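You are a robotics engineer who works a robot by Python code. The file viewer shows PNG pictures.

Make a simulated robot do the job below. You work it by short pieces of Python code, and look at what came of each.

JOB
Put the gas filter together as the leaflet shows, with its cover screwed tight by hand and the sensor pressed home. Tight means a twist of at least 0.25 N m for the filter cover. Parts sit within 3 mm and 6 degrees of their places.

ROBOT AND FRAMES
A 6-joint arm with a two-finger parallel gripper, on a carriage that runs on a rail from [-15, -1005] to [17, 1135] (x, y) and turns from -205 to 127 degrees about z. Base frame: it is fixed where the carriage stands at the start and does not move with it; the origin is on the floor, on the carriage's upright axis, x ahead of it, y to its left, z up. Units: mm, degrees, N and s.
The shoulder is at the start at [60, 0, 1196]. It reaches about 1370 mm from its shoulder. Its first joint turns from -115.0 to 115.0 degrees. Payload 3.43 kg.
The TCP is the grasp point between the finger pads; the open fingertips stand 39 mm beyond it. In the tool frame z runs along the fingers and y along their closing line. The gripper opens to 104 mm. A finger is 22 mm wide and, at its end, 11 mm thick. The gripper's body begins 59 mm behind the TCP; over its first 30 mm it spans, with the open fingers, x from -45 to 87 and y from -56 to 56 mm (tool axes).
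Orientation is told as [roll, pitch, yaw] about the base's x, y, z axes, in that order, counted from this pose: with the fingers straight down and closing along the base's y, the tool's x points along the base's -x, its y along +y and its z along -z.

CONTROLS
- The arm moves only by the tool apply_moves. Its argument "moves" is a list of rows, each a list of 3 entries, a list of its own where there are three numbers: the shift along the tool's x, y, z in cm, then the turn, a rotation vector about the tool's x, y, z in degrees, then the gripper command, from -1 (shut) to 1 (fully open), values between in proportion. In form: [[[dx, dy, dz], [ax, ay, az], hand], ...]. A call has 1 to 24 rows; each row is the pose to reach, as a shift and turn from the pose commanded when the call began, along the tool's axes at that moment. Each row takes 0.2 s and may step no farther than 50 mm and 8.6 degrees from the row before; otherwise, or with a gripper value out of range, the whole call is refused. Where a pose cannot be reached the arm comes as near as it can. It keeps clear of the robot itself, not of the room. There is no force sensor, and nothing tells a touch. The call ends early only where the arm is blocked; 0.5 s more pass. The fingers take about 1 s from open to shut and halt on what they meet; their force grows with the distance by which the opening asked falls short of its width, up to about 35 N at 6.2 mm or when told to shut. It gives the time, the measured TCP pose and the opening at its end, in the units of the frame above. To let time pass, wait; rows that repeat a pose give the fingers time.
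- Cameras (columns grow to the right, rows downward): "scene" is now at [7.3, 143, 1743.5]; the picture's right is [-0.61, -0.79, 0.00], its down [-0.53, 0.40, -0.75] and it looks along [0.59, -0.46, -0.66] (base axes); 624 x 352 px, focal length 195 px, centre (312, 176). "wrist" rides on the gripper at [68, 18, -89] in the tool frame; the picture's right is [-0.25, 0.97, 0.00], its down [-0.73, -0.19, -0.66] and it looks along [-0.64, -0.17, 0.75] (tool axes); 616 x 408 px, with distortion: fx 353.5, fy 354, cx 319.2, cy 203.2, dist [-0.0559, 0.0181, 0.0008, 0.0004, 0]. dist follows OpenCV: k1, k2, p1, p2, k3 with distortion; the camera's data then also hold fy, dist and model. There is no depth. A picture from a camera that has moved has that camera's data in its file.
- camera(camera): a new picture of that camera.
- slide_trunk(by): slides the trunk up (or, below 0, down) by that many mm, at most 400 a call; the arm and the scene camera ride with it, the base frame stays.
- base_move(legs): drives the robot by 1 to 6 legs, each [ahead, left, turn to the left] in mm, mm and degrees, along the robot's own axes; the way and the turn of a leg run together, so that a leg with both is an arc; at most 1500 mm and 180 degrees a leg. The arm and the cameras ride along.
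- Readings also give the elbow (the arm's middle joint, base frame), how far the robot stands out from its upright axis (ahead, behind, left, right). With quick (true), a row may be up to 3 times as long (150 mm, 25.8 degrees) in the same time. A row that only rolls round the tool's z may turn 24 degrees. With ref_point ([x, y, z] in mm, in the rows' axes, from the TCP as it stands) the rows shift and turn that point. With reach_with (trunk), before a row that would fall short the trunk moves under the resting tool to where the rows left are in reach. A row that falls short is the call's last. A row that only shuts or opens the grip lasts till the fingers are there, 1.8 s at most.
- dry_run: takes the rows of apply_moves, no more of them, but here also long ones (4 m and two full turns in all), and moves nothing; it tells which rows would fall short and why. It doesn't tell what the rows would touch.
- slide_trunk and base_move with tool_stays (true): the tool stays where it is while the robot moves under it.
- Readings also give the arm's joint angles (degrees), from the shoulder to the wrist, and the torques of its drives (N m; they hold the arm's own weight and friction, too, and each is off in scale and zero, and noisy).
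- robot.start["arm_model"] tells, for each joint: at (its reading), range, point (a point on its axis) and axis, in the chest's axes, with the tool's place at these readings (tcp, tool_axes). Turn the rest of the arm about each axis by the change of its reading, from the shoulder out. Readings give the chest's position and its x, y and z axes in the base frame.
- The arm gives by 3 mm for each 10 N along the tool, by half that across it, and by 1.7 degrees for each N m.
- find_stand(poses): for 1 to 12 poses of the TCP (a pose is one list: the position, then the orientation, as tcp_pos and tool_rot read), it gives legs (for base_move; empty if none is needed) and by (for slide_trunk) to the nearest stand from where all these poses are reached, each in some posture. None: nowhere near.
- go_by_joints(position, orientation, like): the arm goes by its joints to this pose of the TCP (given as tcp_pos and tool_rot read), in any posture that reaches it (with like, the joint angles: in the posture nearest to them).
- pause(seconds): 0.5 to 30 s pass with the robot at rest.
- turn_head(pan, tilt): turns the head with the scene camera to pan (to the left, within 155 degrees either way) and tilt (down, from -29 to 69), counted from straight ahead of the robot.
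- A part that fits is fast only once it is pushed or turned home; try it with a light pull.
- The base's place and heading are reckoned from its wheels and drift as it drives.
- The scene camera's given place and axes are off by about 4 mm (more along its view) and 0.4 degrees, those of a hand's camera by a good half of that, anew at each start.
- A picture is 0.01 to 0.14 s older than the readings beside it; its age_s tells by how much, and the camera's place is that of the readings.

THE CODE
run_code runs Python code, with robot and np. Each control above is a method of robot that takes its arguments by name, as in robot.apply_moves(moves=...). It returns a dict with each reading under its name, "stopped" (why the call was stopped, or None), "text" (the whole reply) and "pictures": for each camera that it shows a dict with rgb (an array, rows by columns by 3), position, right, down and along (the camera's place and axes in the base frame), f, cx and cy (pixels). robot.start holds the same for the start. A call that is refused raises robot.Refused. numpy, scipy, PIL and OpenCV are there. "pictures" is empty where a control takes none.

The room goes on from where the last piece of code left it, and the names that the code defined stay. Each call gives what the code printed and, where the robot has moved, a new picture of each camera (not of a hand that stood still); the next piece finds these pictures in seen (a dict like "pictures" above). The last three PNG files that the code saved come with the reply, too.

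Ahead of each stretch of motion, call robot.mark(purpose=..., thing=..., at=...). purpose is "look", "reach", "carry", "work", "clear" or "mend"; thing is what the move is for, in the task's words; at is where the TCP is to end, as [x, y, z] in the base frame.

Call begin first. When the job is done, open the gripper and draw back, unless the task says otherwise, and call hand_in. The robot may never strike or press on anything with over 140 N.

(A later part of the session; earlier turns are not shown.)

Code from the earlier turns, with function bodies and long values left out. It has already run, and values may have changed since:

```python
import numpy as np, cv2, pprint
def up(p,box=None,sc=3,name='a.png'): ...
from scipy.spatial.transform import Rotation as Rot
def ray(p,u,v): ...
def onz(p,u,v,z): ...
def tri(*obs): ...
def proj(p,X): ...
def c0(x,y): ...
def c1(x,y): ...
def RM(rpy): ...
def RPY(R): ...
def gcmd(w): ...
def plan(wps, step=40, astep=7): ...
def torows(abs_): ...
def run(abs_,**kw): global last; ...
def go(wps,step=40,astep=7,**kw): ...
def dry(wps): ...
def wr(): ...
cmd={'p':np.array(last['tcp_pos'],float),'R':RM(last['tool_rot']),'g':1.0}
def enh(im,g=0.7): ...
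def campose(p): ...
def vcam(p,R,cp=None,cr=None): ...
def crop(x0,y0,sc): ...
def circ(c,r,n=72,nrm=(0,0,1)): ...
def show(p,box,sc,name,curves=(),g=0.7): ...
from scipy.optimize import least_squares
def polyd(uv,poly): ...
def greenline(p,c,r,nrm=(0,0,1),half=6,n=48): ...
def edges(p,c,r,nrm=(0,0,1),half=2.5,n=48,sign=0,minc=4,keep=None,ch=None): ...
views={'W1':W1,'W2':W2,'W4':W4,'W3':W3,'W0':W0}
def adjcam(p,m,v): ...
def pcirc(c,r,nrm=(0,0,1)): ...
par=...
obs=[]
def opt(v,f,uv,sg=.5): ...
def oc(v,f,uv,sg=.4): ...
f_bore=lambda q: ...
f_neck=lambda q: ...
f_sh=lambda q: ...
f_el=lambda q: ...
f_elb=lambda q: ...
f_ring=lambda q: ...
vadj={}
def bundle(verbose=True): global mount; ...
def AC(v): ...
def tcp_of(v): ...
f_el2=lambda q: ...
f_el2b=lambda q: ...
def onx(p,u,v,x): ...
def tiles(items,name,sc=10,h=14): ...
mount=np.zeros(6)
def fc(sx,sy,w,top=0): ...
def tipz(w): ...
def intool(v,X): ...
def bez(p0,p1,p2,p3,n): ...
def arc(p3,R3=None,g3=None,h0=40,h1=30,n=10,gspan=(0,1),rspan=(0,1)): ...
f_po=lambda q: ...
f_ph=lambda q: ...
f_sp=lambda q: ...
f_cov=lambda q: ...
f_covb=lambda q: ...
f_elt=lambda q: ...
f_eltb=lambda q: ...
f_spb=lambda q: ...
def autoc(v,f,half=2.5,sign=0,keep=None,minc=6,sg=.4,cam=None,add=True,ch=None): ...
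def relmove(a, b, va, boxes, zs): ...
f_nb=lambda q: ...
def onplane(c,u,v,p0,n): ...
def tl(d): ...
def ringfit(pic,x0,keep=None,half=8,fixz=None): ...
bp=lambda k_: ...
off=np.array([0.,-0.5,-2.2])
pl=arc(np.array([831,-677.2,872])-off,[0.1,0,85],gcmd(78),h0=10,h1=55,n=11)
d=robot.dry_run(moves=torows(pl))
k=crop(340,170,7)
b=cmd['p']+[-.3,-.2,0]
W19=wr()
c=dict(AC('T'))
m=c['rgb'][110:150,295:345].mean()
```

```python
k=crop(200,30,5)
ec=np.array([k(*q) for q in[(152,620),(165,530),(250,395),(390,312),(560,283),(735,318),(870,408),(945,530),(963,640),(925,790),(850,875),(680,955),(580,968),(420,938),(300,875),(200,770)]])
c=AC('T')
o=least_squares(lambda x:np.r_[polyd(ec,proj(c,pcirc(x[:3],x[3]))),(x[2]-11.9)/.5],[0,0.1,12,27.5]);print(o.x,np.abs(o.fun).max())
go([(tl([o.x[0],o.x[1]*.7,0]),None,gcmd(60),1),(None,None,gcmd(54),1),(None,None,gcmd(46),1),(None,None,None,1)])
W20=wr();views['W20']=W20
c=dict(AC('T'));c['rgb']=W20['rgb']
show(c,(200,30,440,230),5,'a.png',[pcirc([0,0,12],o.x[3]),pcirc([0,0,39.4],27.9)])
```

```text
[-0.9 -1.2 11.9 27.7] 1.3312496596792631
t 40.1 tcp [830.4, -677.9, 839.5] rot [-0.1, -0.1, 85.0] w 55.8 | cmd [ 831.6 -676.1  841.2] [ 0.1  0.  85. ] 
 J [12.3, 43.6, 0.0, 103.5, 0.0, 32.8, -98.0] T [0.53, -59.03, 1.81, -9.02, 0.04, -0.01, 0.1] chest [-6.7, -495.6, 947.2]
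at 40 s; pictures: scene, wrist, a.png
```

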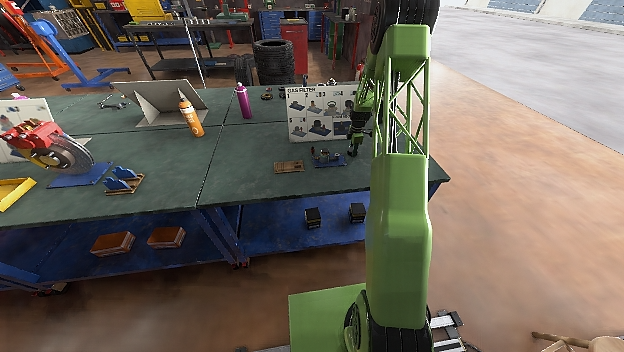

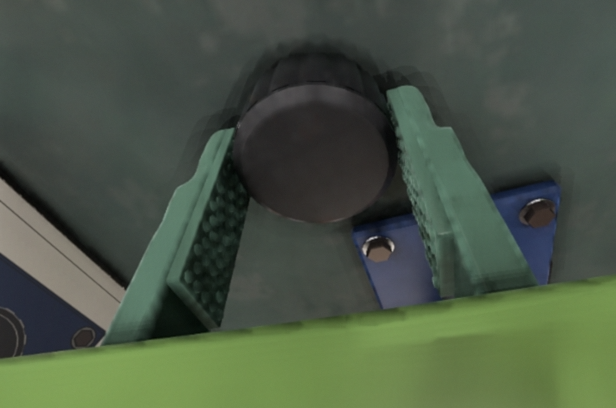

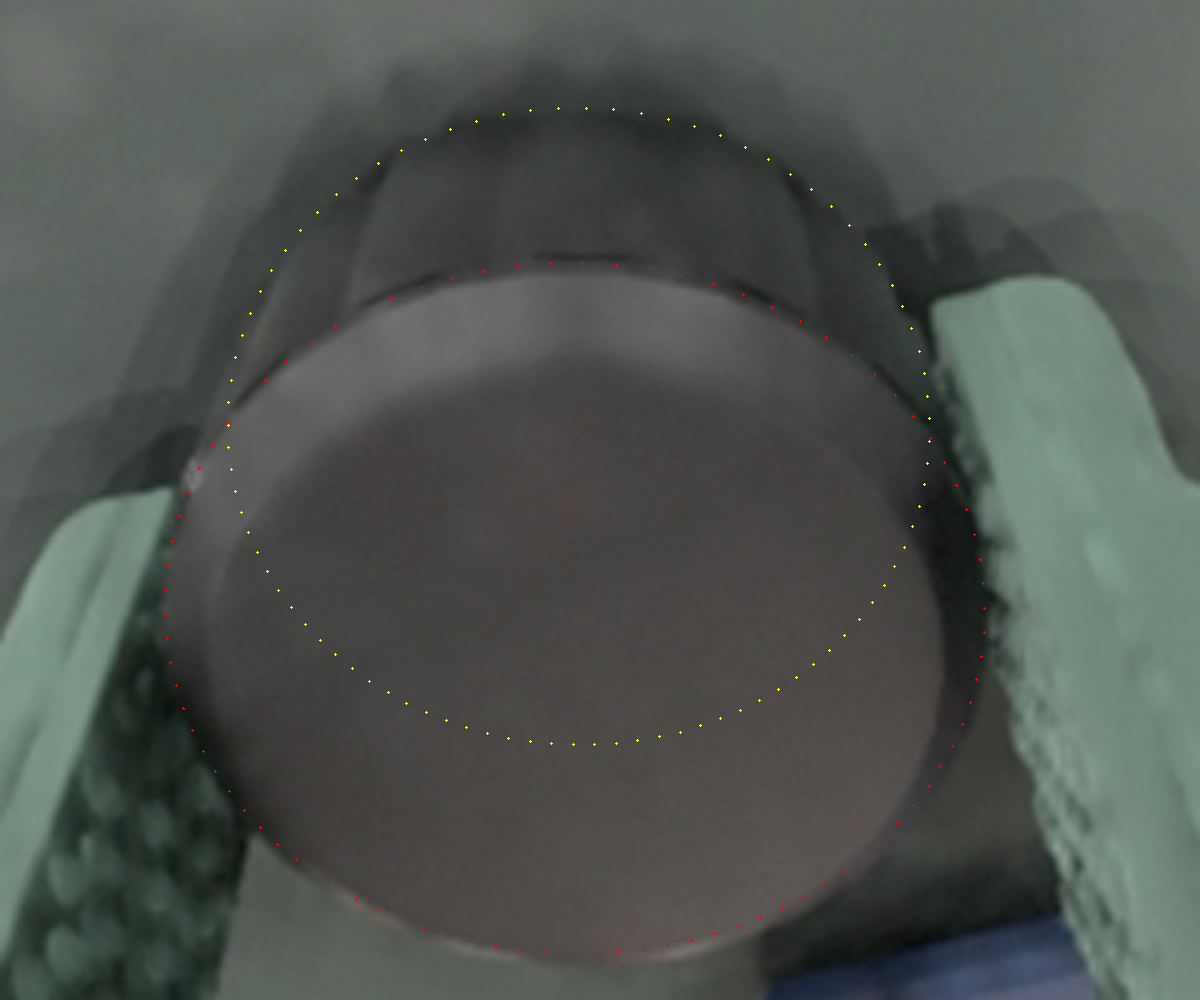

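```python
off=np.array([-0.3,-0.8,-2.0])
robot.mark(purpose="carry",thing="filter cover",at=[787.6,-508,906])
tg=np.array([787.6,-508.1,906.5])-off
pts,t=bez(cmd['p'],cmd['p']+[0,0,115],tg+[0,0,80],tg+[0,0,12],12)
pts=pts+[tg+[0,0,5],tg]
R1=RM([0.,0,164]);rv=Rot.from_matrix(cmd['R'].T@R1).as_rotvec()
pl=[(np.array(p,float),cmd['R']@Rot.from_rotvec(rv*np.clip((i-.5)/10.5,0,1)).as_matrix(),cmd['g']) for i,p in enumerate(pts)]
print(np.array(pts))
d=robot.dry_run(moves=torows(pl));print(d['text'])
if 'every row' in d['text']:
    run(pl);W21=wr();views['W21']=W21
    show(AC('W21'),(200,0,440,230),5,'a.png',[proj(AC('T'),pcirc([0,0,12],27.7)),proj(AC('T'),pcirc([0,0,39.4],27.9)),f_sh(par),pcirc([*par['ax'],853.1],25)])
```

```text
[[ 831.4 -675.1  856.3]
 [ 830.1 -670.3  876.4]
 [ 827.3 -659.5  898.6]
 [ 822.8 -642.   919.7]
 [ 816.7 -618.5  937.3]
 [ 809.8 -591.7  949.5]
 [ 802.8 -564.9  955.3]
 [ 796.7 -541.4  954.7]
 [ 792.2 -523.9  948.9]
 [ 789.4 -513.1  939.5]
 [ 788.2 -508.3  929.1]
 [ 787.9 -507.3  920.5]
 [ 787.9 -507.3  913.5]
 [ 787.9 -507.3  908.5]]
every row is in reach
t 43.2 tcp [787.8, -507.7, 905.1] rot [0.0, -0.1, 163.8] w 55.8 | cmd [ 787.9 -507.3  908.5] [  0.   0. 164.] 
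 J [0.2, 36.0, 0.0, 110.5, -0.1, 33.6, -164.6] T [1.07, -54.57, 1.77, -8.7, 0.06, -0.05, 0.11] chest [-6.6, -495.6, 947.1]
at 43 s; pictures: scene, wrist, a.png
```

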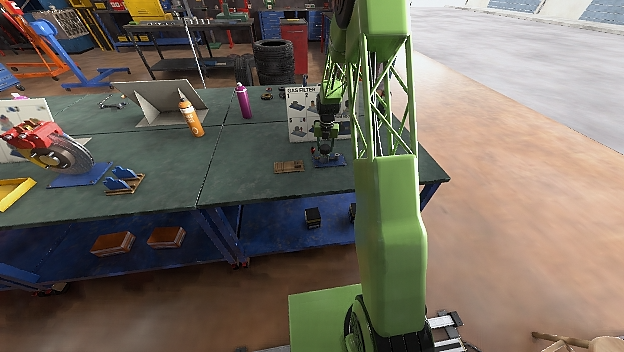

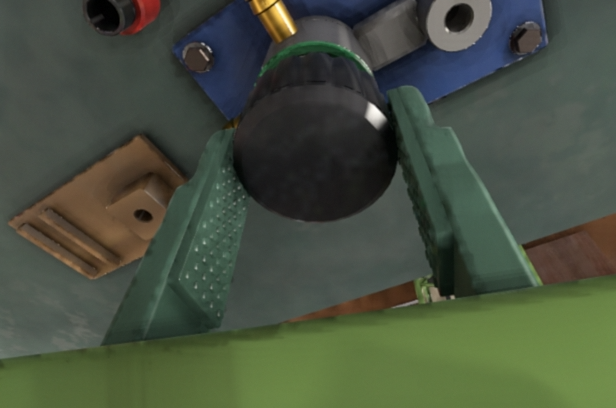

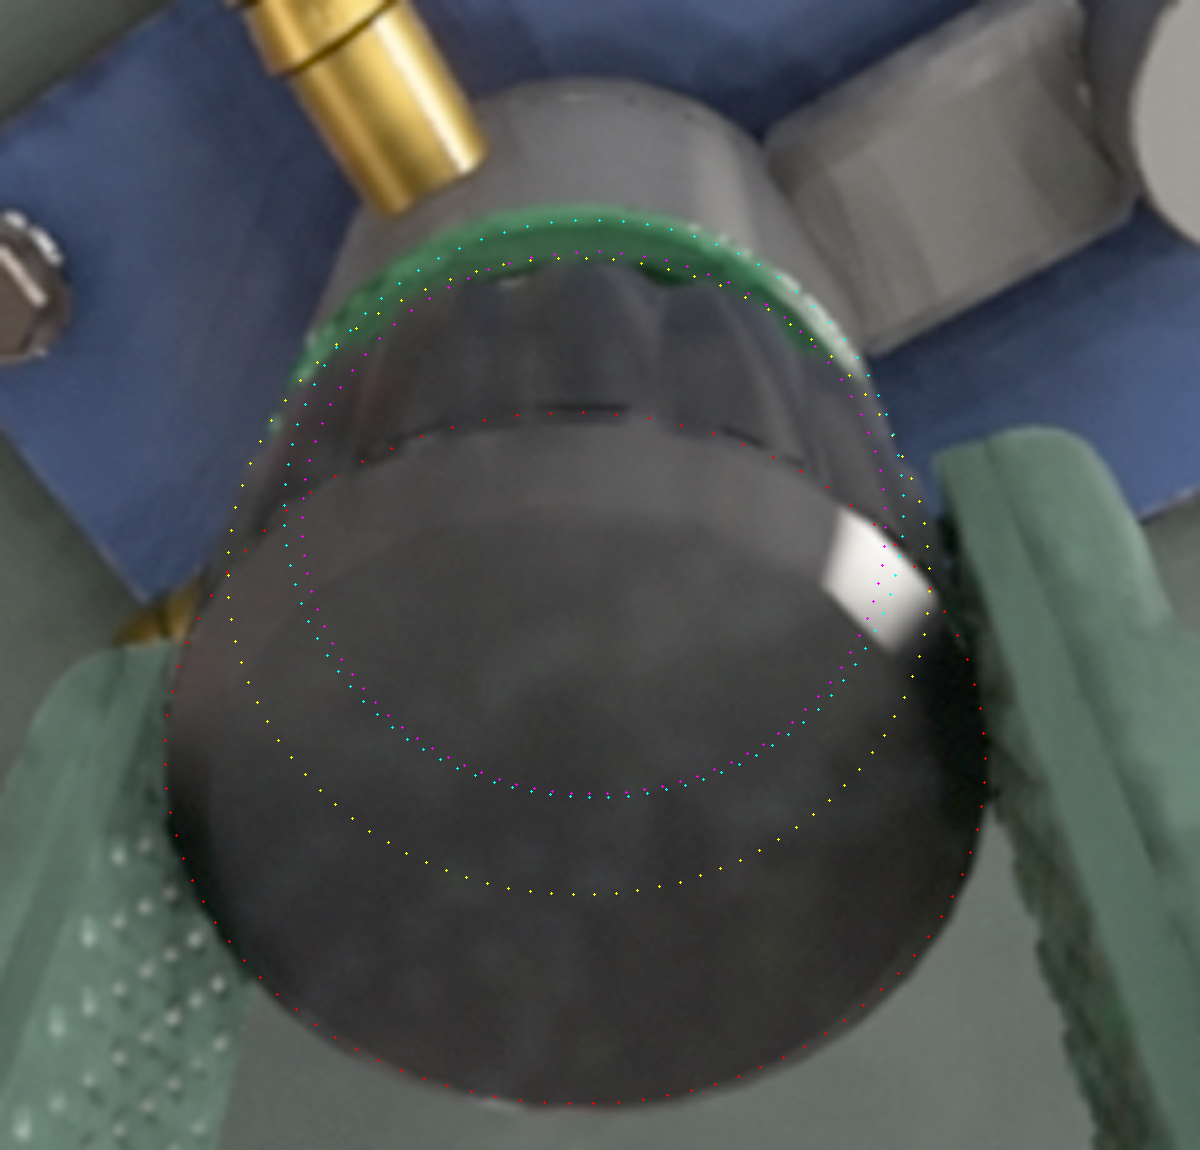

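```python
show(AC('W21'),(415,0,560,75),8,'a.png',[f_po(par),f_ph(par),bp('bnr')])
show(AC('W21'),(70,0,230,85),8,'b.png',[bp('bfl')])
```

```text
at 43 s; pictures: a.png, b.png
```

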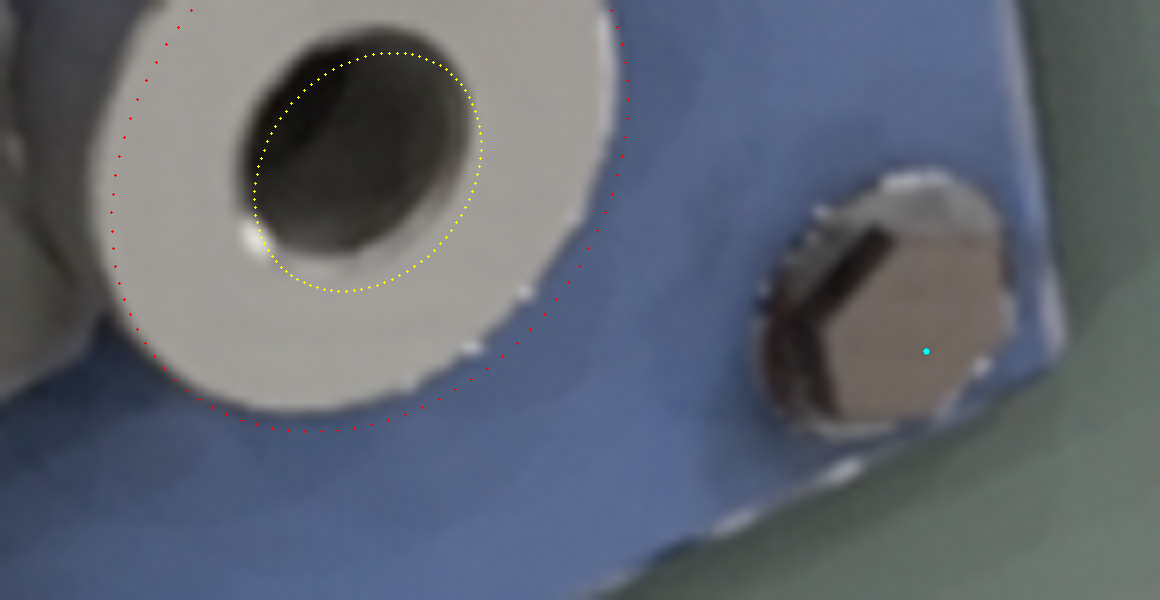

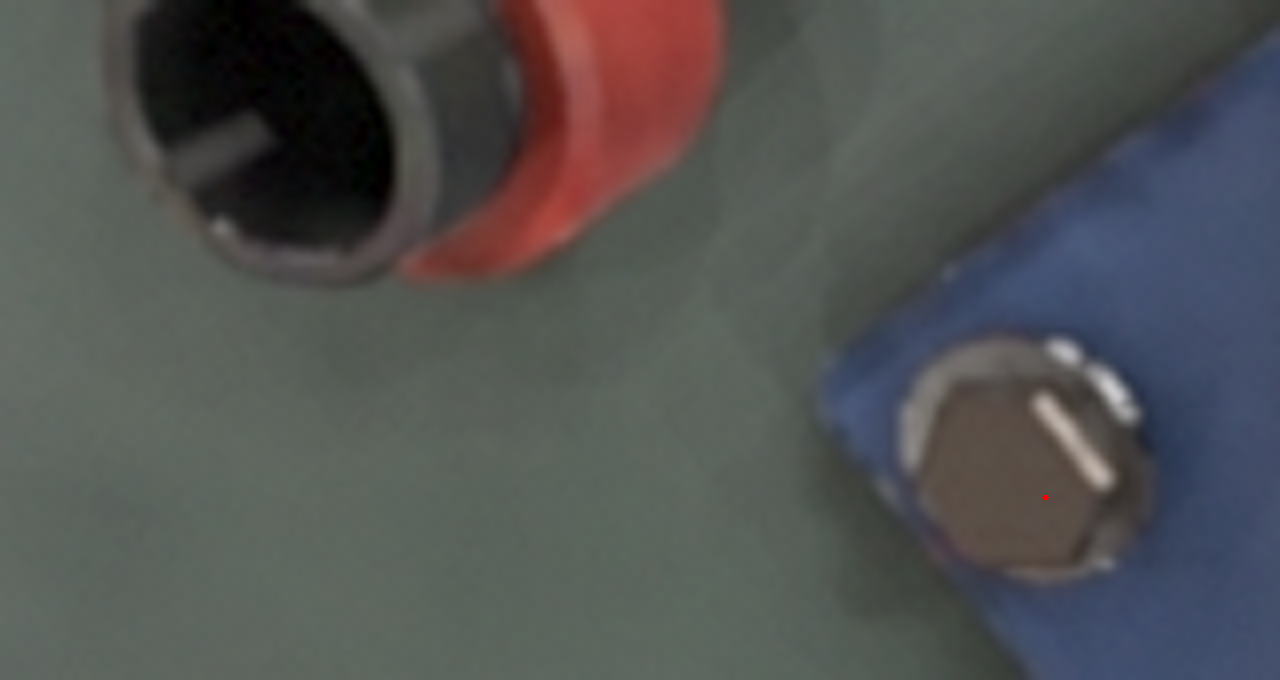

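```python
k=crop(415,0,8)
oc('W21',f_po,[k(*q) for q in[(135,30),(92,190),(115,310),(190,385),(290,413),(410,388),(475,350),(530,292),(585,215),(620,80)]],.5)
oc('W21',f_ph,[k(*q) for q in[(237,170),(270,82),(330,37),(385,25),(450,55),(473,125),(440,215),(380,258)]],.5)
opt('W21',lambda q:[*q['bnr'][:2],q['zb'][0]],k(915,324),.4)
opt('W21',lambda q:[*q['bfl'][:2],q['zb'][0]],crop(70,0,8)(1010,480),.4)
opt('W17',lambda q:[*q['bfl'][:2],q['zb'][0]],crop(380,85,9)(250,211),.4)
opt('W15',lambda q:[*q['bnr'][:2],q['zb'][0]],crop(75,30,6)(147,179),.4);opt('W15',lambda q:[*q['bfr'][:2],q['zb'][0]],crop(75,30,6)(597,889),.4)
opt('W16',lambda q:[*q['bnr'][:2],q['zb'][0]],crop(60,40,5)(153,157),.4)
par['zfl']=par['zfl'];par['zpl']=[808.]
f_base=lambda q:pcirc([*q['ax'],q['zpl'][0]],q['rs'][0])
oc('W21',f_base,[crop(200,0,5)(*q) for q in[(490,98),(540,82),(600,77),(660,87),(720,112),(755,142)]],.6)
oc('W16',f_base,[crop(210,10,6)(*q) for q in[(410,225),(480,172),(560,140),(650,128),(750,143),(850,195),(920,260)]],.6)
oc('W17',f_base,[crop(230,0,7)(*q) for q in[(420,115),(500,65),(630,38),(740,60),(850,125)]],.6)
oc('W12',f_base,[crop(210,170,5)(*q) for q in[(560,122),(650,78),(770,56),(880,72),(950,115)]],.6)
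f_ro=lambda q:pcirc([*q['ax'],q['zsh'][0]+2],25)
bundle()
p,R=tcp_of('W21');print(p,RPY(R),'cover bottom',p+R@[-.4,.1,39.3],'axis',par['ax'],par['zrim'],par['zsh'])
show(AC('W21'),(200,0,440,130),5,'a.png',[f_base(par),f_sh(par),f_ro(par)])
```

```text
res W1 p [359.6 173.1] 0.76
  res W2 p [372.9 268.9] 0.9
  res W4 p [286.1 163.1] 0.75
  res W2 c [351. 225.] 0.79
  res T p [173.2 278.2] 1.57
  res W9 c [155.3  77.8] 0.75
  res W12 c [320.4 303.6] 0.71
  res W12 c [225.6 270.2] 0.84
  res W16 c [281.2  69.2] 0.85
  res W18 c [319.6  25.4] 1.44
mount [-2.7   0.68  1.02  0.07  0.12  0.05] [0.24 0.15 0.64 0.04 0.06 0.06]
T [ 0. -0. -0.  0.  0.  0.]; W0 [ 1.58 -1.24  0.28 -0.04 -0.04  0.05]; W1 [-0.08  0.21  0.27  0.02 -0.02  0.06]; W11 [-0.45  0.49  1.02  0.   -0.05  0.01]; W12 [ 0.8  -0.65  0.62 -0.08  0.03  0.07]; W13 [ 0.84  0.92 -0.23 -0.01 -0.03  0.02]; W15 [ 1.11  0.59 -0.25  0.11  0.01 -0.1 ]; W16 [-0.83  0.17 -0.63  0.07  0.01 -0.03]; W17 [ 0.93 -0.31 -0.49  0.   -0.01 -0.03]; W18 [-0.87 -1.16  0.35 -0.06  0.04  0.08]; W2 [-0.06 -0.13  0.57 -0.03 -0.04 -0.  ]; W21 [-1.11 -0.54 -0.74  0.01  0.   -0.03]; W4 [ 0.32  0.32  0.03 -0.   -0.02  0.03]; W5 [-0.7   0.86 -0.36  0.11  0.1  -0.07]; W6 [ 0.37 -0.34  0.15  0.05 -0.08  0.05]; W8 [ 0.43  0.05 -0.71 -0.    0.    0.03]; W9 [-0.74 -0.47  0.39 -0.01  0.    0.08]; 
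bnr [ 749.55 -606.11  810.  ] +- [  0.36   0.32 200.  ]
bfr [ 823.32 -607.31  810.  ] +- [  0.44   0.35 200.  ]
bnl [ 751.55 -458.19  810.  ] +- [  0.63   0.56 200.  ]
zb [812.96] +- [0.72]
port [ 786.86 -573.76  840.55] +- [0.36 0.27 0.69]
ax [ 787.98 -507.78] +- [0.35 0.25]
zsp [852.51] +- [0.73]
zrim [862.63] +- [0.68]
zsh [850.91] +- [0.68]
rb [19.16] +- [0.07]
rn [22.96] +- [0.1]
rs [26.83] +- [0.08]
el [ 672.85 -615.59  860.31] +- [0.4  0.31 0.72]
rel [17.77] +- [0.07]
zt [800.43] +- [0.77]
ring [ 716.52 -511.55  807.46] +- [0.35 0.26 0.71]
rr [24.99] +- [0.07]
rnrm [-0.16  0.  ] +- [0. 0.]
fa [10.85] +- [0.07]
fd [1.09] +- [0.15]
fz [39.06] +- [0.49]
el2 [ 637.86 -557.27] +- [0.37 0.3 ]
fk [0.36] +- [0.]
fL [69.54] +- [0.29]
rp [12.76] +- [0.04]
rh [5.62] +- [0.03]
rsp [5.67] +- [0.19]
cov [ 831.3  -676.83] +- [0.45 0.43]
zc [827.91] +- [0.71]
rc [27.94] +- [0.1]
elt [ 0.45  0.32 17.05] +- [0.4  0.17 0.83]
elb [0.27 1.3 ] +- [0.31 0.18]
zfl [817.52] +- [1.26]
bfl [ 825.68 -459.57] +- [0.45 0.37]
zpl [809.47] +- [0.74]
[ 787.7 -507.8  904.9] [ -0.1   0.  163.5] cover bottom [ 787.3 -507.7  865.6] axis [ 788.  -507.8] [862.6] [850.9]
at 43 s; pictures: a.png
```

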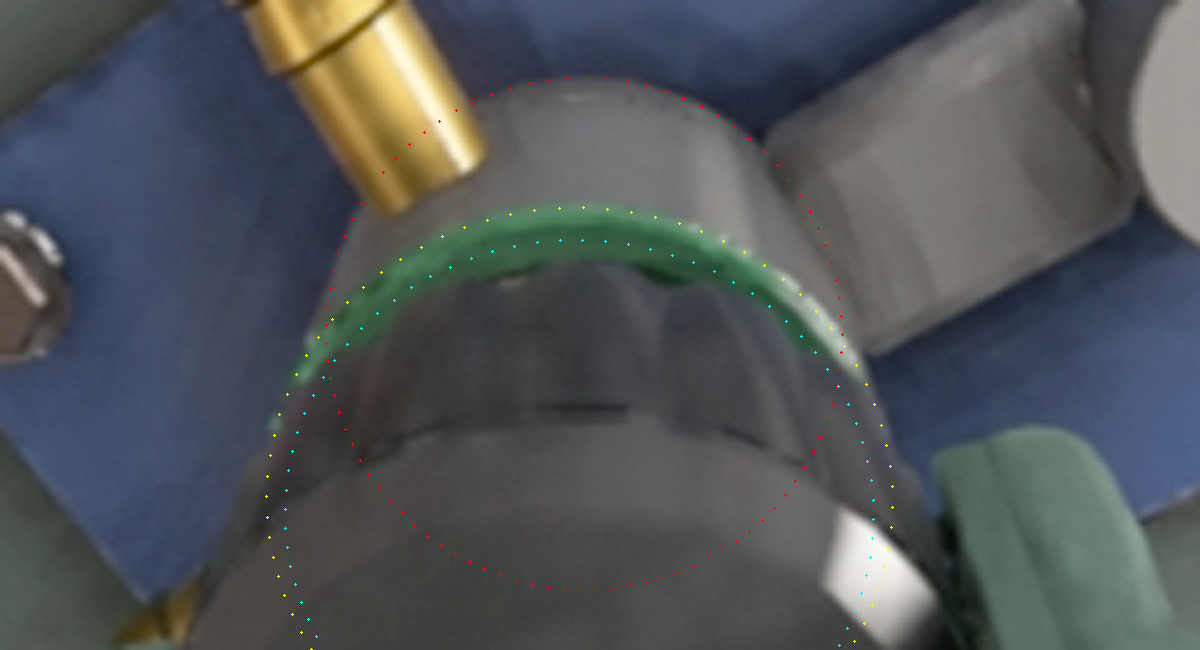

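```python
robot.mark(purpose="carry",thing="filter cover",at=[788,-508,897])
b=cmd['p']+[.5,0,0]
go([(b+[0,0,-dz],None,None,1) for dz in(1.5,3,4.5,6,7.5,9)])
W22=wr();views['W22']=W22
def portfit(v,keep=None,half=4):
    for h in (half,2.5):
        n0=len(obs)
        e1=autoc(v,f_po,half=h,sign=-1,minc=15,keep=keep);e2=autoc(v,f_ph,half=h,sign=1,minc=15,keep=keep)
        if h==half: posefit(v);del obs[n0:]
    posefit(v);return e1,e2
def posefit(v):
    ob=[o for o in obs if o[0]==v]
    def res(x):
        c=adjcam(views[v],mount,x);out=[x/np.array([.8,.8,.8,.1,.1,.1])]
        for _,kind,f,uv,sg in ob: out.append(((proj(c,f(par))[0]-uv) if kind=='p' else polyd(uv,proj(c,f(par))))/sg)
        return np.concatenate(out)
    o=least_squares(res,vadj.get(v,np.zeros(6))+1e-3,loss='soft_l1',f_scale=2.);vadj[v]=o.x
d=relmove(W21,W22,'W21',[(459,18,17),(528,40,14),(198,58,14),(105,16,16),(143,214,12),(140,138,10)],[840.5,812,812,845,830,806])
p,R=tcp_of('W21');print('tcp',p+d,'bottom',p[2]+d[2]-39.3)
relmove(W21,W22,'W21',[(316,82,10),(375,115,14),(300,218,10)],[892,892,892]);
show(AC('W22'),(200,0,440,230),5,'a.png',[proj(AC('T'),pcirc([0,0,12],27.7))])
```

```text
t 44.7 tcp [787.2, -508.5, 898.9] rot [0.0, 0.0, 163.7] w 55.8 | cmd [ 788.4 -507.3  899.5] [  0.   0. 164.] 
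 J [0.2, 36.5, 0.0, 110.7, 0.0, 32.8, -164.6] T [0.01, -50.66, 2.28, -7.11, -0.02, 0.07, 0.09] chest [-6.8, -495.5, 947.3]
flows [[6.46, 3.47], [7.82, 3.04], [-3.45, 3.99], [-8.02, 4.51], [-3.55, 7.38], [-4.16, 5.48]] shift [-0.08, 0.47, -6.95] res 0.8
tcp [ 787.6 -507.4  897.9] bottom 858.6042239751542
flows [[0.87, 0.04], [-0.32, -0.48], [1.89, 0.48]] shift [0.31, 0.11, 0.4] res 1.17
at 45 s; pictures: scene, wrist, a.png
```

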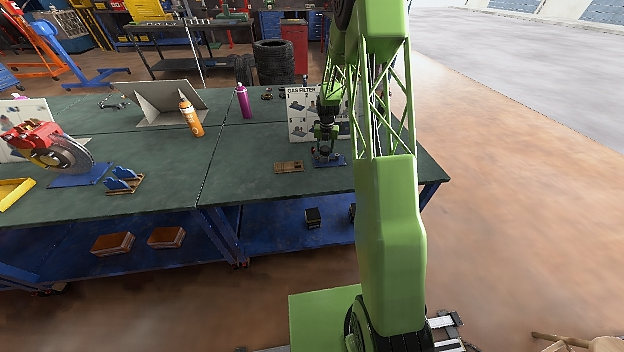

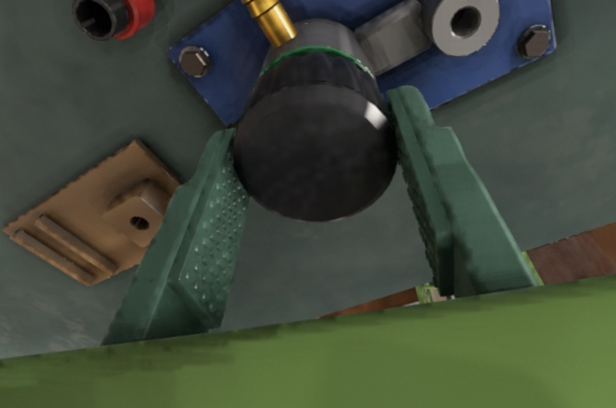

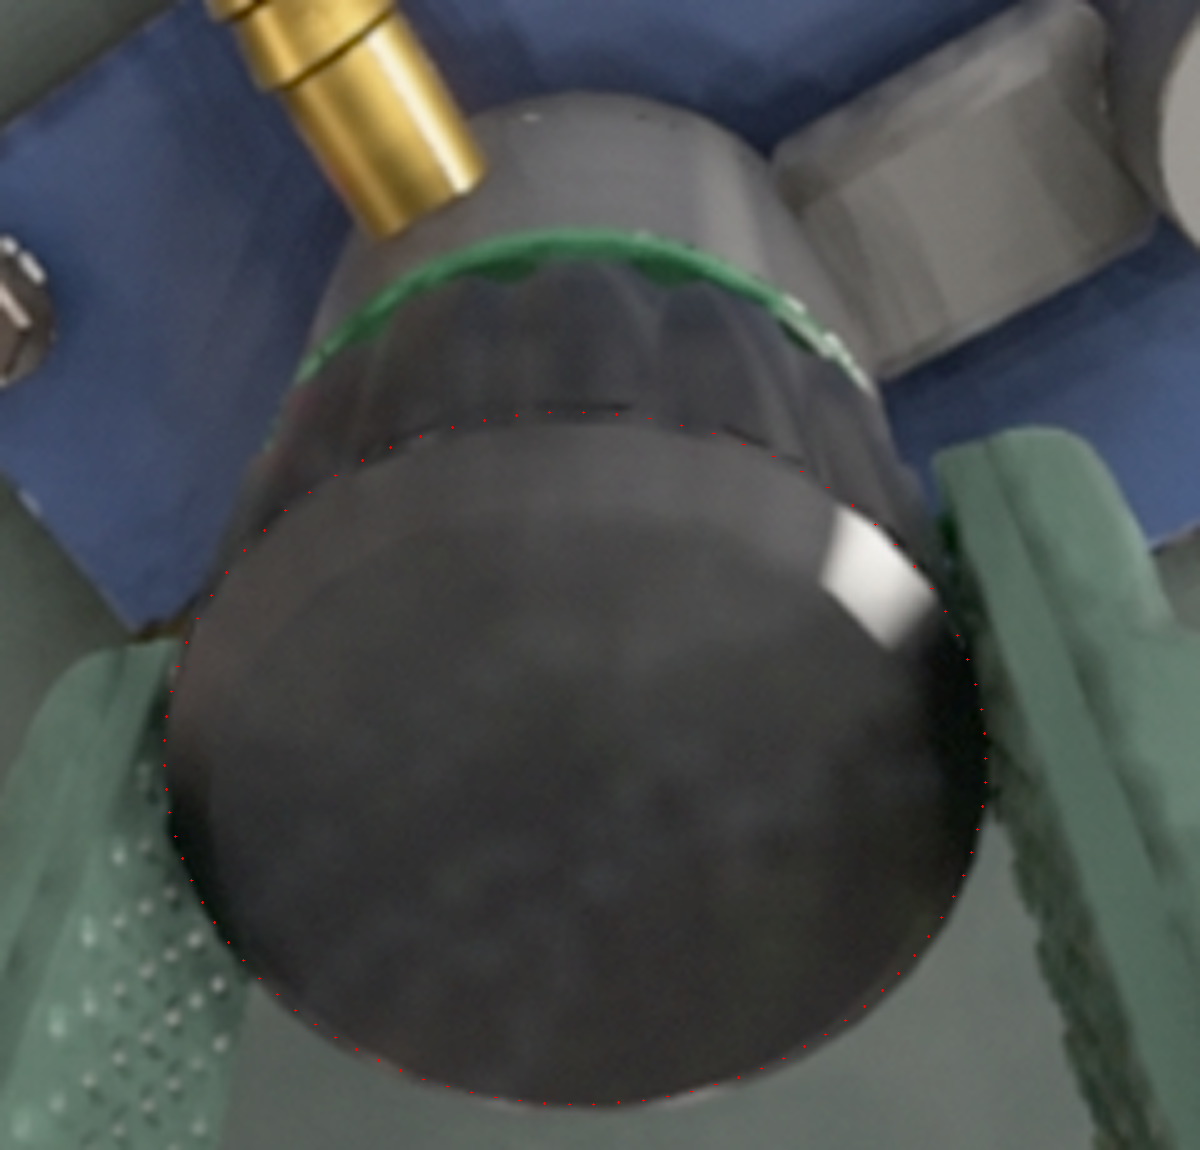

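```python
robot.mark(purpose="work",thing="filter cover",at=[788,-508,895])
cc=np.array([-.4,.1,0]);cen=tl(cc);yaw=164.;turned=0.
def screw(deg,step=16,pitch=3.0):
    global yaw,turned,cen
    n=int(np.ceil(abs(deg)/step));pl=[]
    for i in range(n):
        yaw-=deg/n;turned+=deg/n;cen=cen+[0,0,-pitch*deg/n/360];R=RM([0,0,yaw]);pl.append((cen-R@cc,R,cmd['g']))
    r_=run(pl);print('   turned',round(turned,1),'yaw cmd',round(yaw,1),'lag',round((r_['tool_rot'][2]-yaw+180)%360-180,2),'T7',r_['joint torques'][6]);return r_
r_=screw(160)
W23=wr();views['W23']=W23
show(AC('W23'),(200,0,440,230),5,'a.png',[proj(AC('T'),pcirc([0,0,12],27.7))])
```

```text
t 47.1 tcp [788.6, -508.5, 896.9] rot [0.0, 0.0, 3.8] w 55.8 | cmd [ 787.6 -507.4  898.2] [0. 0. 4.] 
 J [0.2, 36.5, 0.0, 110.7, 0.0, 32.8, -4.6] T [1.3, -48.58, 1.75, -7.28, 0.16, 0.03, 0.16] chest [-6.9, -495.6, 947.2]
   turned 160.0 yaw cmd 4.0 lag -0.2 T7 0.16
at 47 s; pictures: scene, wrist, a.png
```

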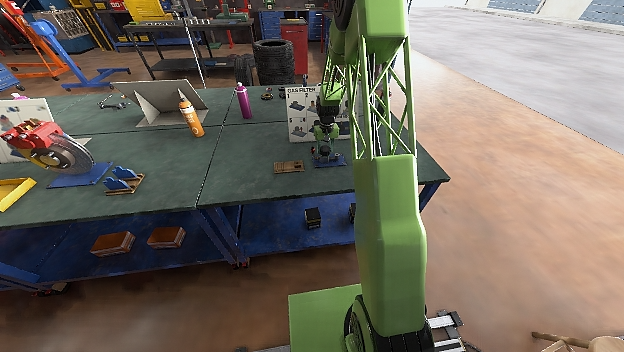

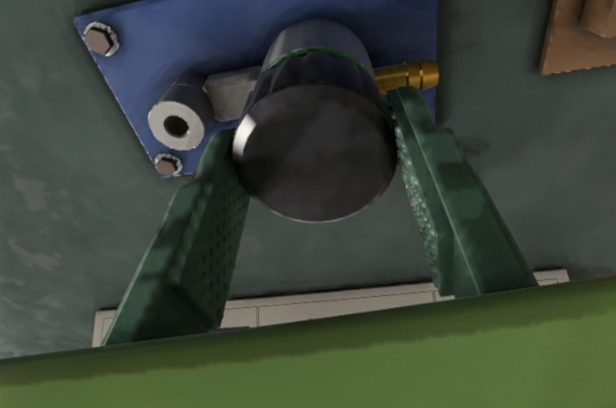

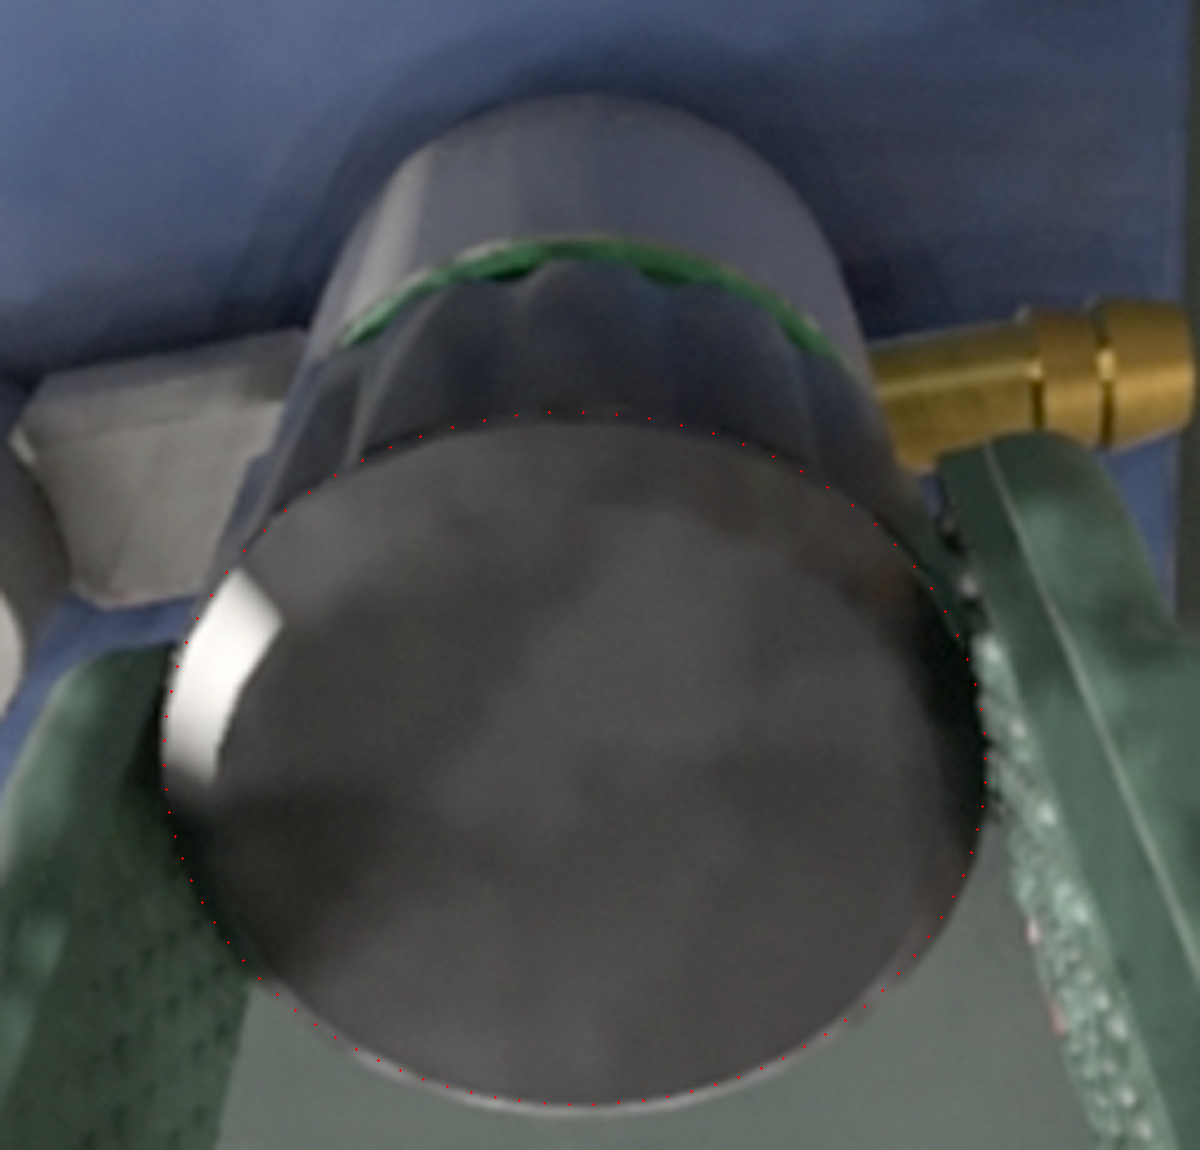

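```python
e1,e2=portfit('W23');p,R=tcp_of('W23');print('tcp',p,RPY(R))
for dg in (80,25,22,20,20):
    r_=screw(dg)
    if r_['stopped'] or abs(r_['joint torques'][6]-.11)>.22: break
W24=wr();views['W24']=W24
show(AC('W24'),(200,0,440,230),5,'a.png',[proj(AC('T'),pcirc([0,0,12],27.7))])
```

```text
tcp [ 788.1 -508.   897.6] [-0.   0.   3.8]
t 48.6 tcp [788.5, -508.5, 896.6] rot [0.2, 0.0, -75.9] w 55.8 | cmd [ 787.8 -506.9  897.5] [  0.   0. -76.] 
 J [0.2, 36.5, 0.0, 110.8, 0.0, 32.7, 75.1] T [0.25, -48.43, 2.02, -5.18, 0.04, 0.67, 0.07] chest [-6.8, -495.6, 947.2]
   turned 240.0 yaw cmd -76.0 lag 0.1 T7 0.07
t 49.4 tcp [788.6, -508.5, 896.5] rot [0.1, 0.0, -101.0] w 55.8 | cmd [ 788.  -506.9  897.3] [   0.    0. -101.] 
 J [0.2, 36.5, 0.0, 110.8, 0.0, 32.6, 100.2] T [0.49, -48.89, 1.99, -4.85, 0.12, 0.92, -0.09] chest [-6.8, -495.6, 947.2]
   turned 265.0 yaw cmd -101.0 lag 0.0 T7 -0.09
t 50.1 tcp [788.6, -508.5, 896.4] rot [0.0, 0.0, -123.1] w 55.8 | cmd [ 788.1 -506.9  897.1] [   0.    0. -123.] 
 J [0.2, 36.5, 0.0, 110.8, 0.0, 32.7, 122.3] T [0.86, -48.81, 1.95, -7.2, 0.11, 0.02, -0.05] chest [-6.9, -495.6, 947.2]
   turned 287.0 yaw cmd -123.0 lag -0.1 T7 -0.05
t 50.9 tcp [788.9, -509.2, 897.0] rot [0.0, 0.0, -143.1] w 55.8 | cmd [ 788.2 -507.   896.9] [   0.    0. -143.] 
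 J [0.2, 36.5, 0.0, 110.8, 0.0, 32.7, 142.3] T [-1.17, -49.27, 1.67, -7.11, 0.35, -0.17, -0.2] chest [-6.9, -495.7, 947.2]
   turned 307.0 yaw cmd -143.0 lag -0.1 T7 -0.2
at 51 s; pictures: scene, wrist, a.png
```

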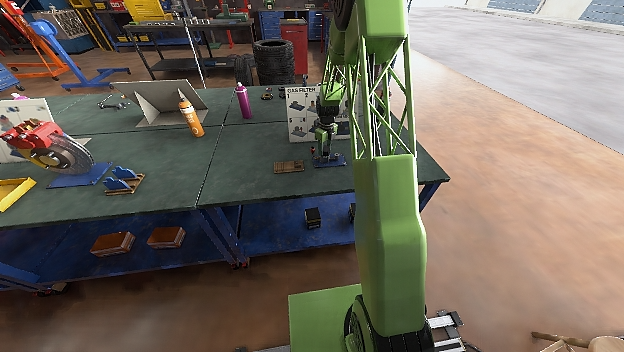

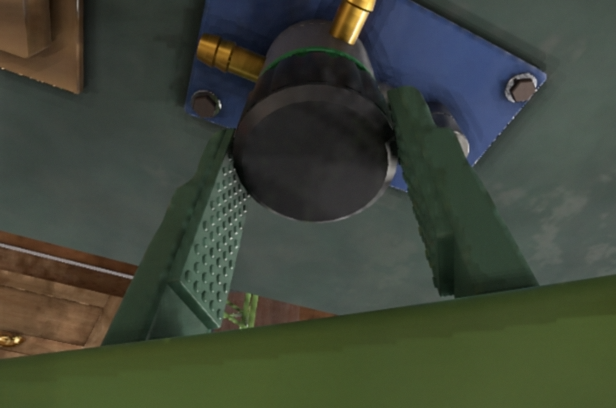

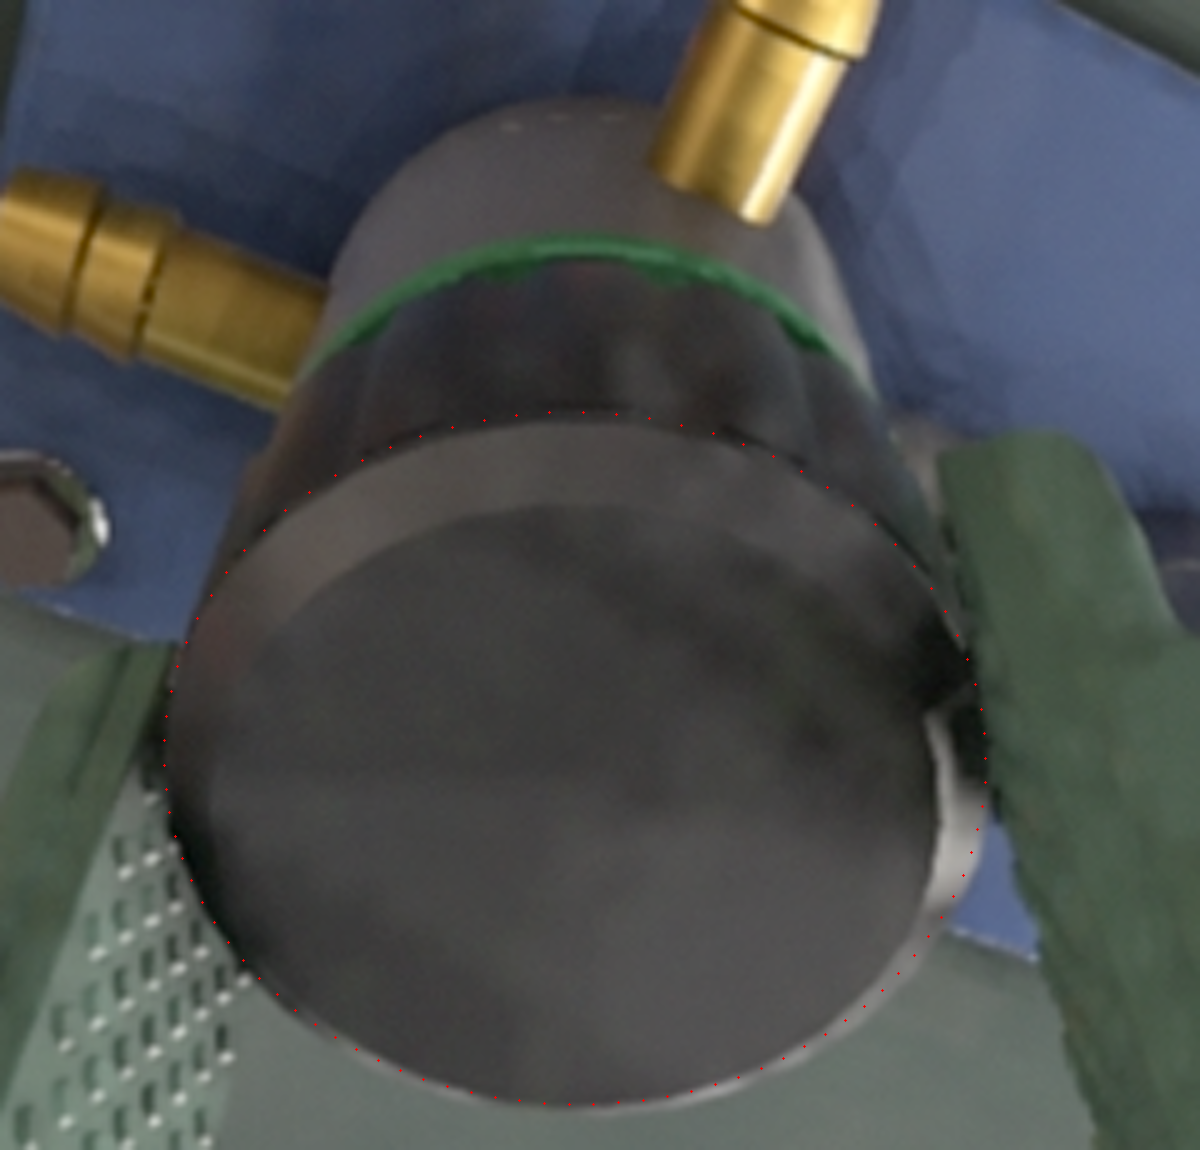

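```python
def bolts(v,names,name):
    c=AC(v);tiles([(views[v],*proj(c,bp(k))[0]) for k in names],name,sc=10,h=18);print(v,[proj(c,bp(k))[0] for k in names])
bolts('W24',['bnl','bnr'],'a.png');bolts('W23',['bnr','bfr'],'b.png');bolts('W22',['bfl','bnr'],'c.png')
```

```text
W24 [array([201.9, 106.8]), array([437.8, 192.1])]
W23 [array([97.2, 41.1]), array([165.3, 167. ])]
W22 [array([193.6,  63.5]), array([534.8,  44. ])]
at 51 s; pictures: a.png, b.png, c.png
```

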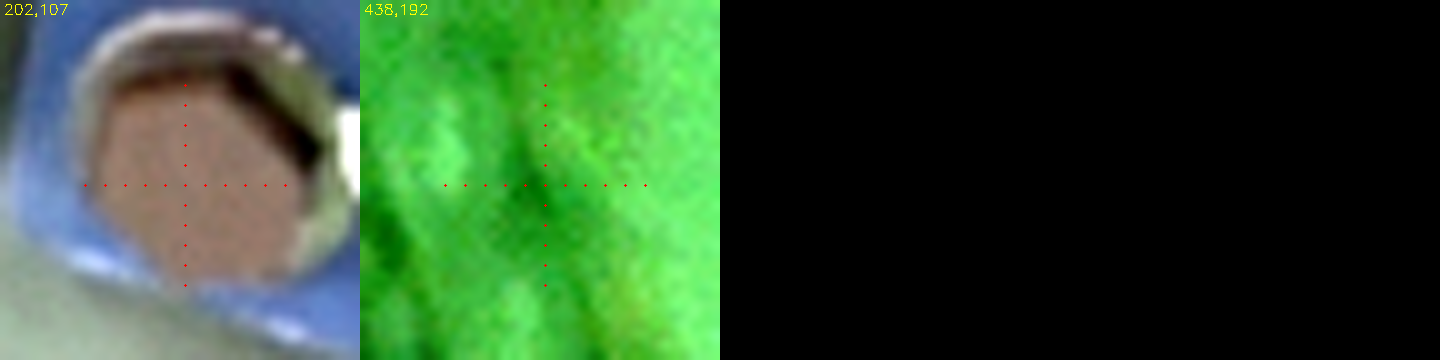

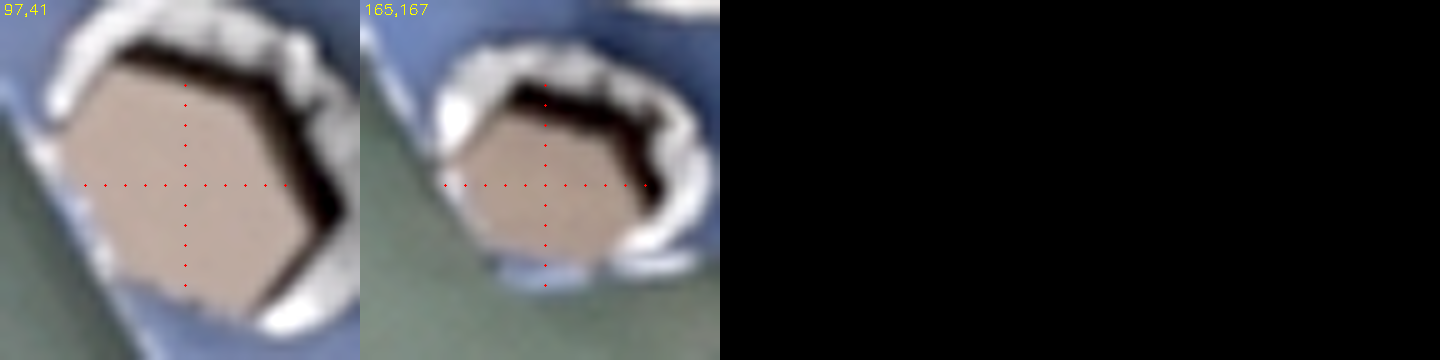

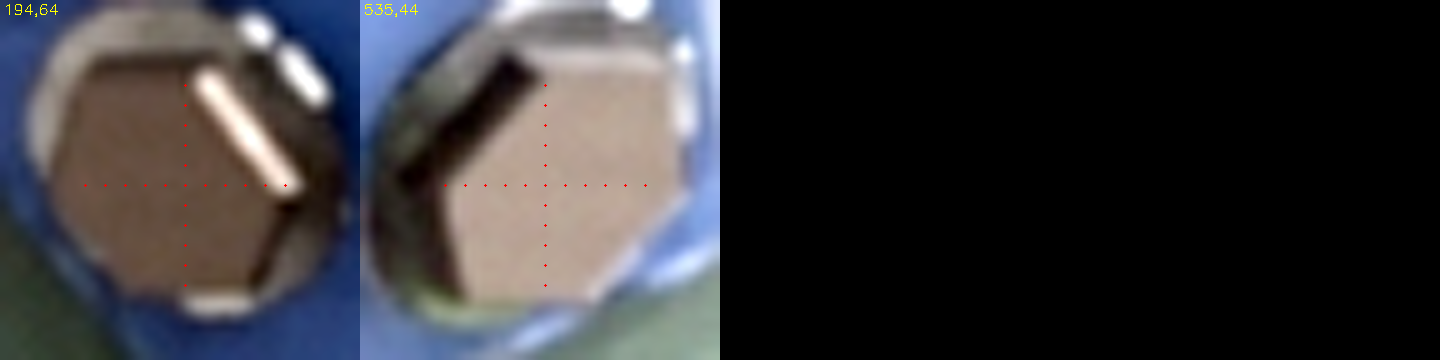

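```python
fb=lambda k_:(lambda q:[*q[k_][:2],q['zb'][0]])
opt('W22',fb('bfl'),(192.3,63.7),.3);opt('W22',fb('bnr'),(537.0,43.8),.3);portfit('W22',keep=lambda q:q[1]>4)
opt('W23',fb('bnr'),(96.8,41.7),.3);opt('W23',fb('bfr'),(165.4,167.1),.3);posefit('W23')
opt('W24',fb('bnl'),(203.0,106.8),.3)
oc('W24',f_base,[crop(200,0,5)(*q) for q in[(350,235),(410,165),(490,115),(590,95),(650,103)]],.6)
posefit('W24');bolts('W24',['bfr'],'a.png')
for v in('W21','W22','W23','W24'): p,R=tcp_of(v);print(v,p,RPY(R))
```

```text
W24 [array([522.8,  90.2])]
W21 [ 787.7 -507.8  904.9] [ -0.1   0.  163.5]
W22 [ 787.5 -507.2  897.9] [ -0.1   0.1 163.5]
W23 [ 788.1 -508.   897.8] [ 0.  -0.   3.7]
W24 [ 787.5 -507.7  896.7] [  -0.    -0.1 -143.2]
at 51 s; pictures: a.png
```

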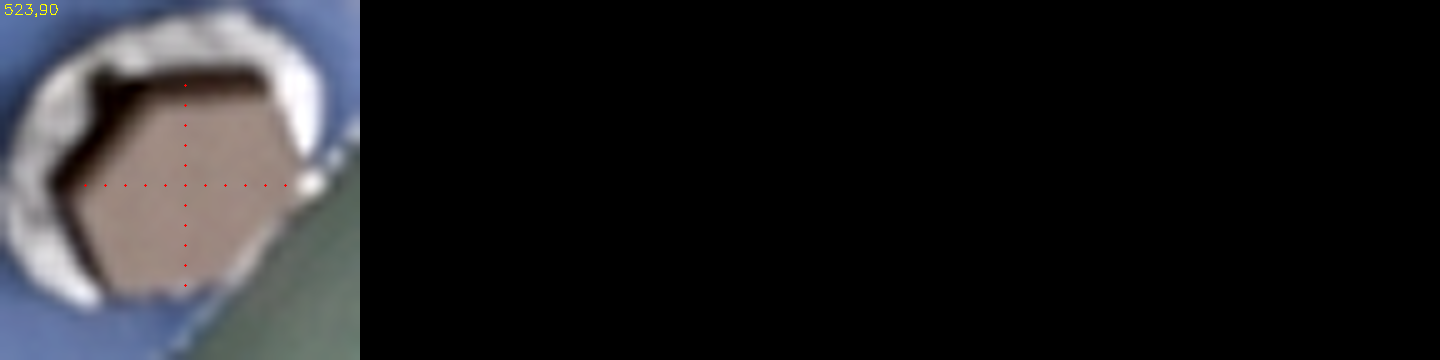

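```python
r_=screw(13,pitch=1.0)
if abs(r_['joint torques'][6]-.11)<.6: r_=screw(13,pitch=1.0)
W25=wr();views['W25']=W25
show(AC('W25'),(200,0,440,230),5,'a.png',[proj(AC('T'),pcirc([0,0,12],27.7))])
```

```text
t 51.4 tcp [789.0, -509.2, 897.0] rot [0.0, 0.0, -156.2] w 55.8 | cmd [ 788.3 -507.   896.9] [   0.    0. -156.] 
 J [0.2, 36.6, 0.0, 110.7, 0.0, 32.7, 155.3] T [1.35, -49.35, 2.3, -9.17, 0.06, -0.84, 0.0] chest [-7.0, -495.5, 947.2]
   turned 320.0 yaw cmd -156.0 lag -0.2 T7 0.0
t 52.0 tcp [789.0, -509.2, 896.9] rot [0.0, -0.1, -169.1] w 55.8 | cmd [ 788.4 -507.1  896.9] [   0.    0. -169.] 
 J [0.2, 36.6, 0.0, 110.7, 0.0, 32.7, 168.2] T [0.8, -49.23, 1.98, -9.34, -0.06, -0.77, -0.03] chest [-7.0, -495.5, 947.2]
   turned 333.0 yaw cmd -169.0 lag -0.1 T7 -0.03
at 52 s; pictures: scene, wrist, a.png
```

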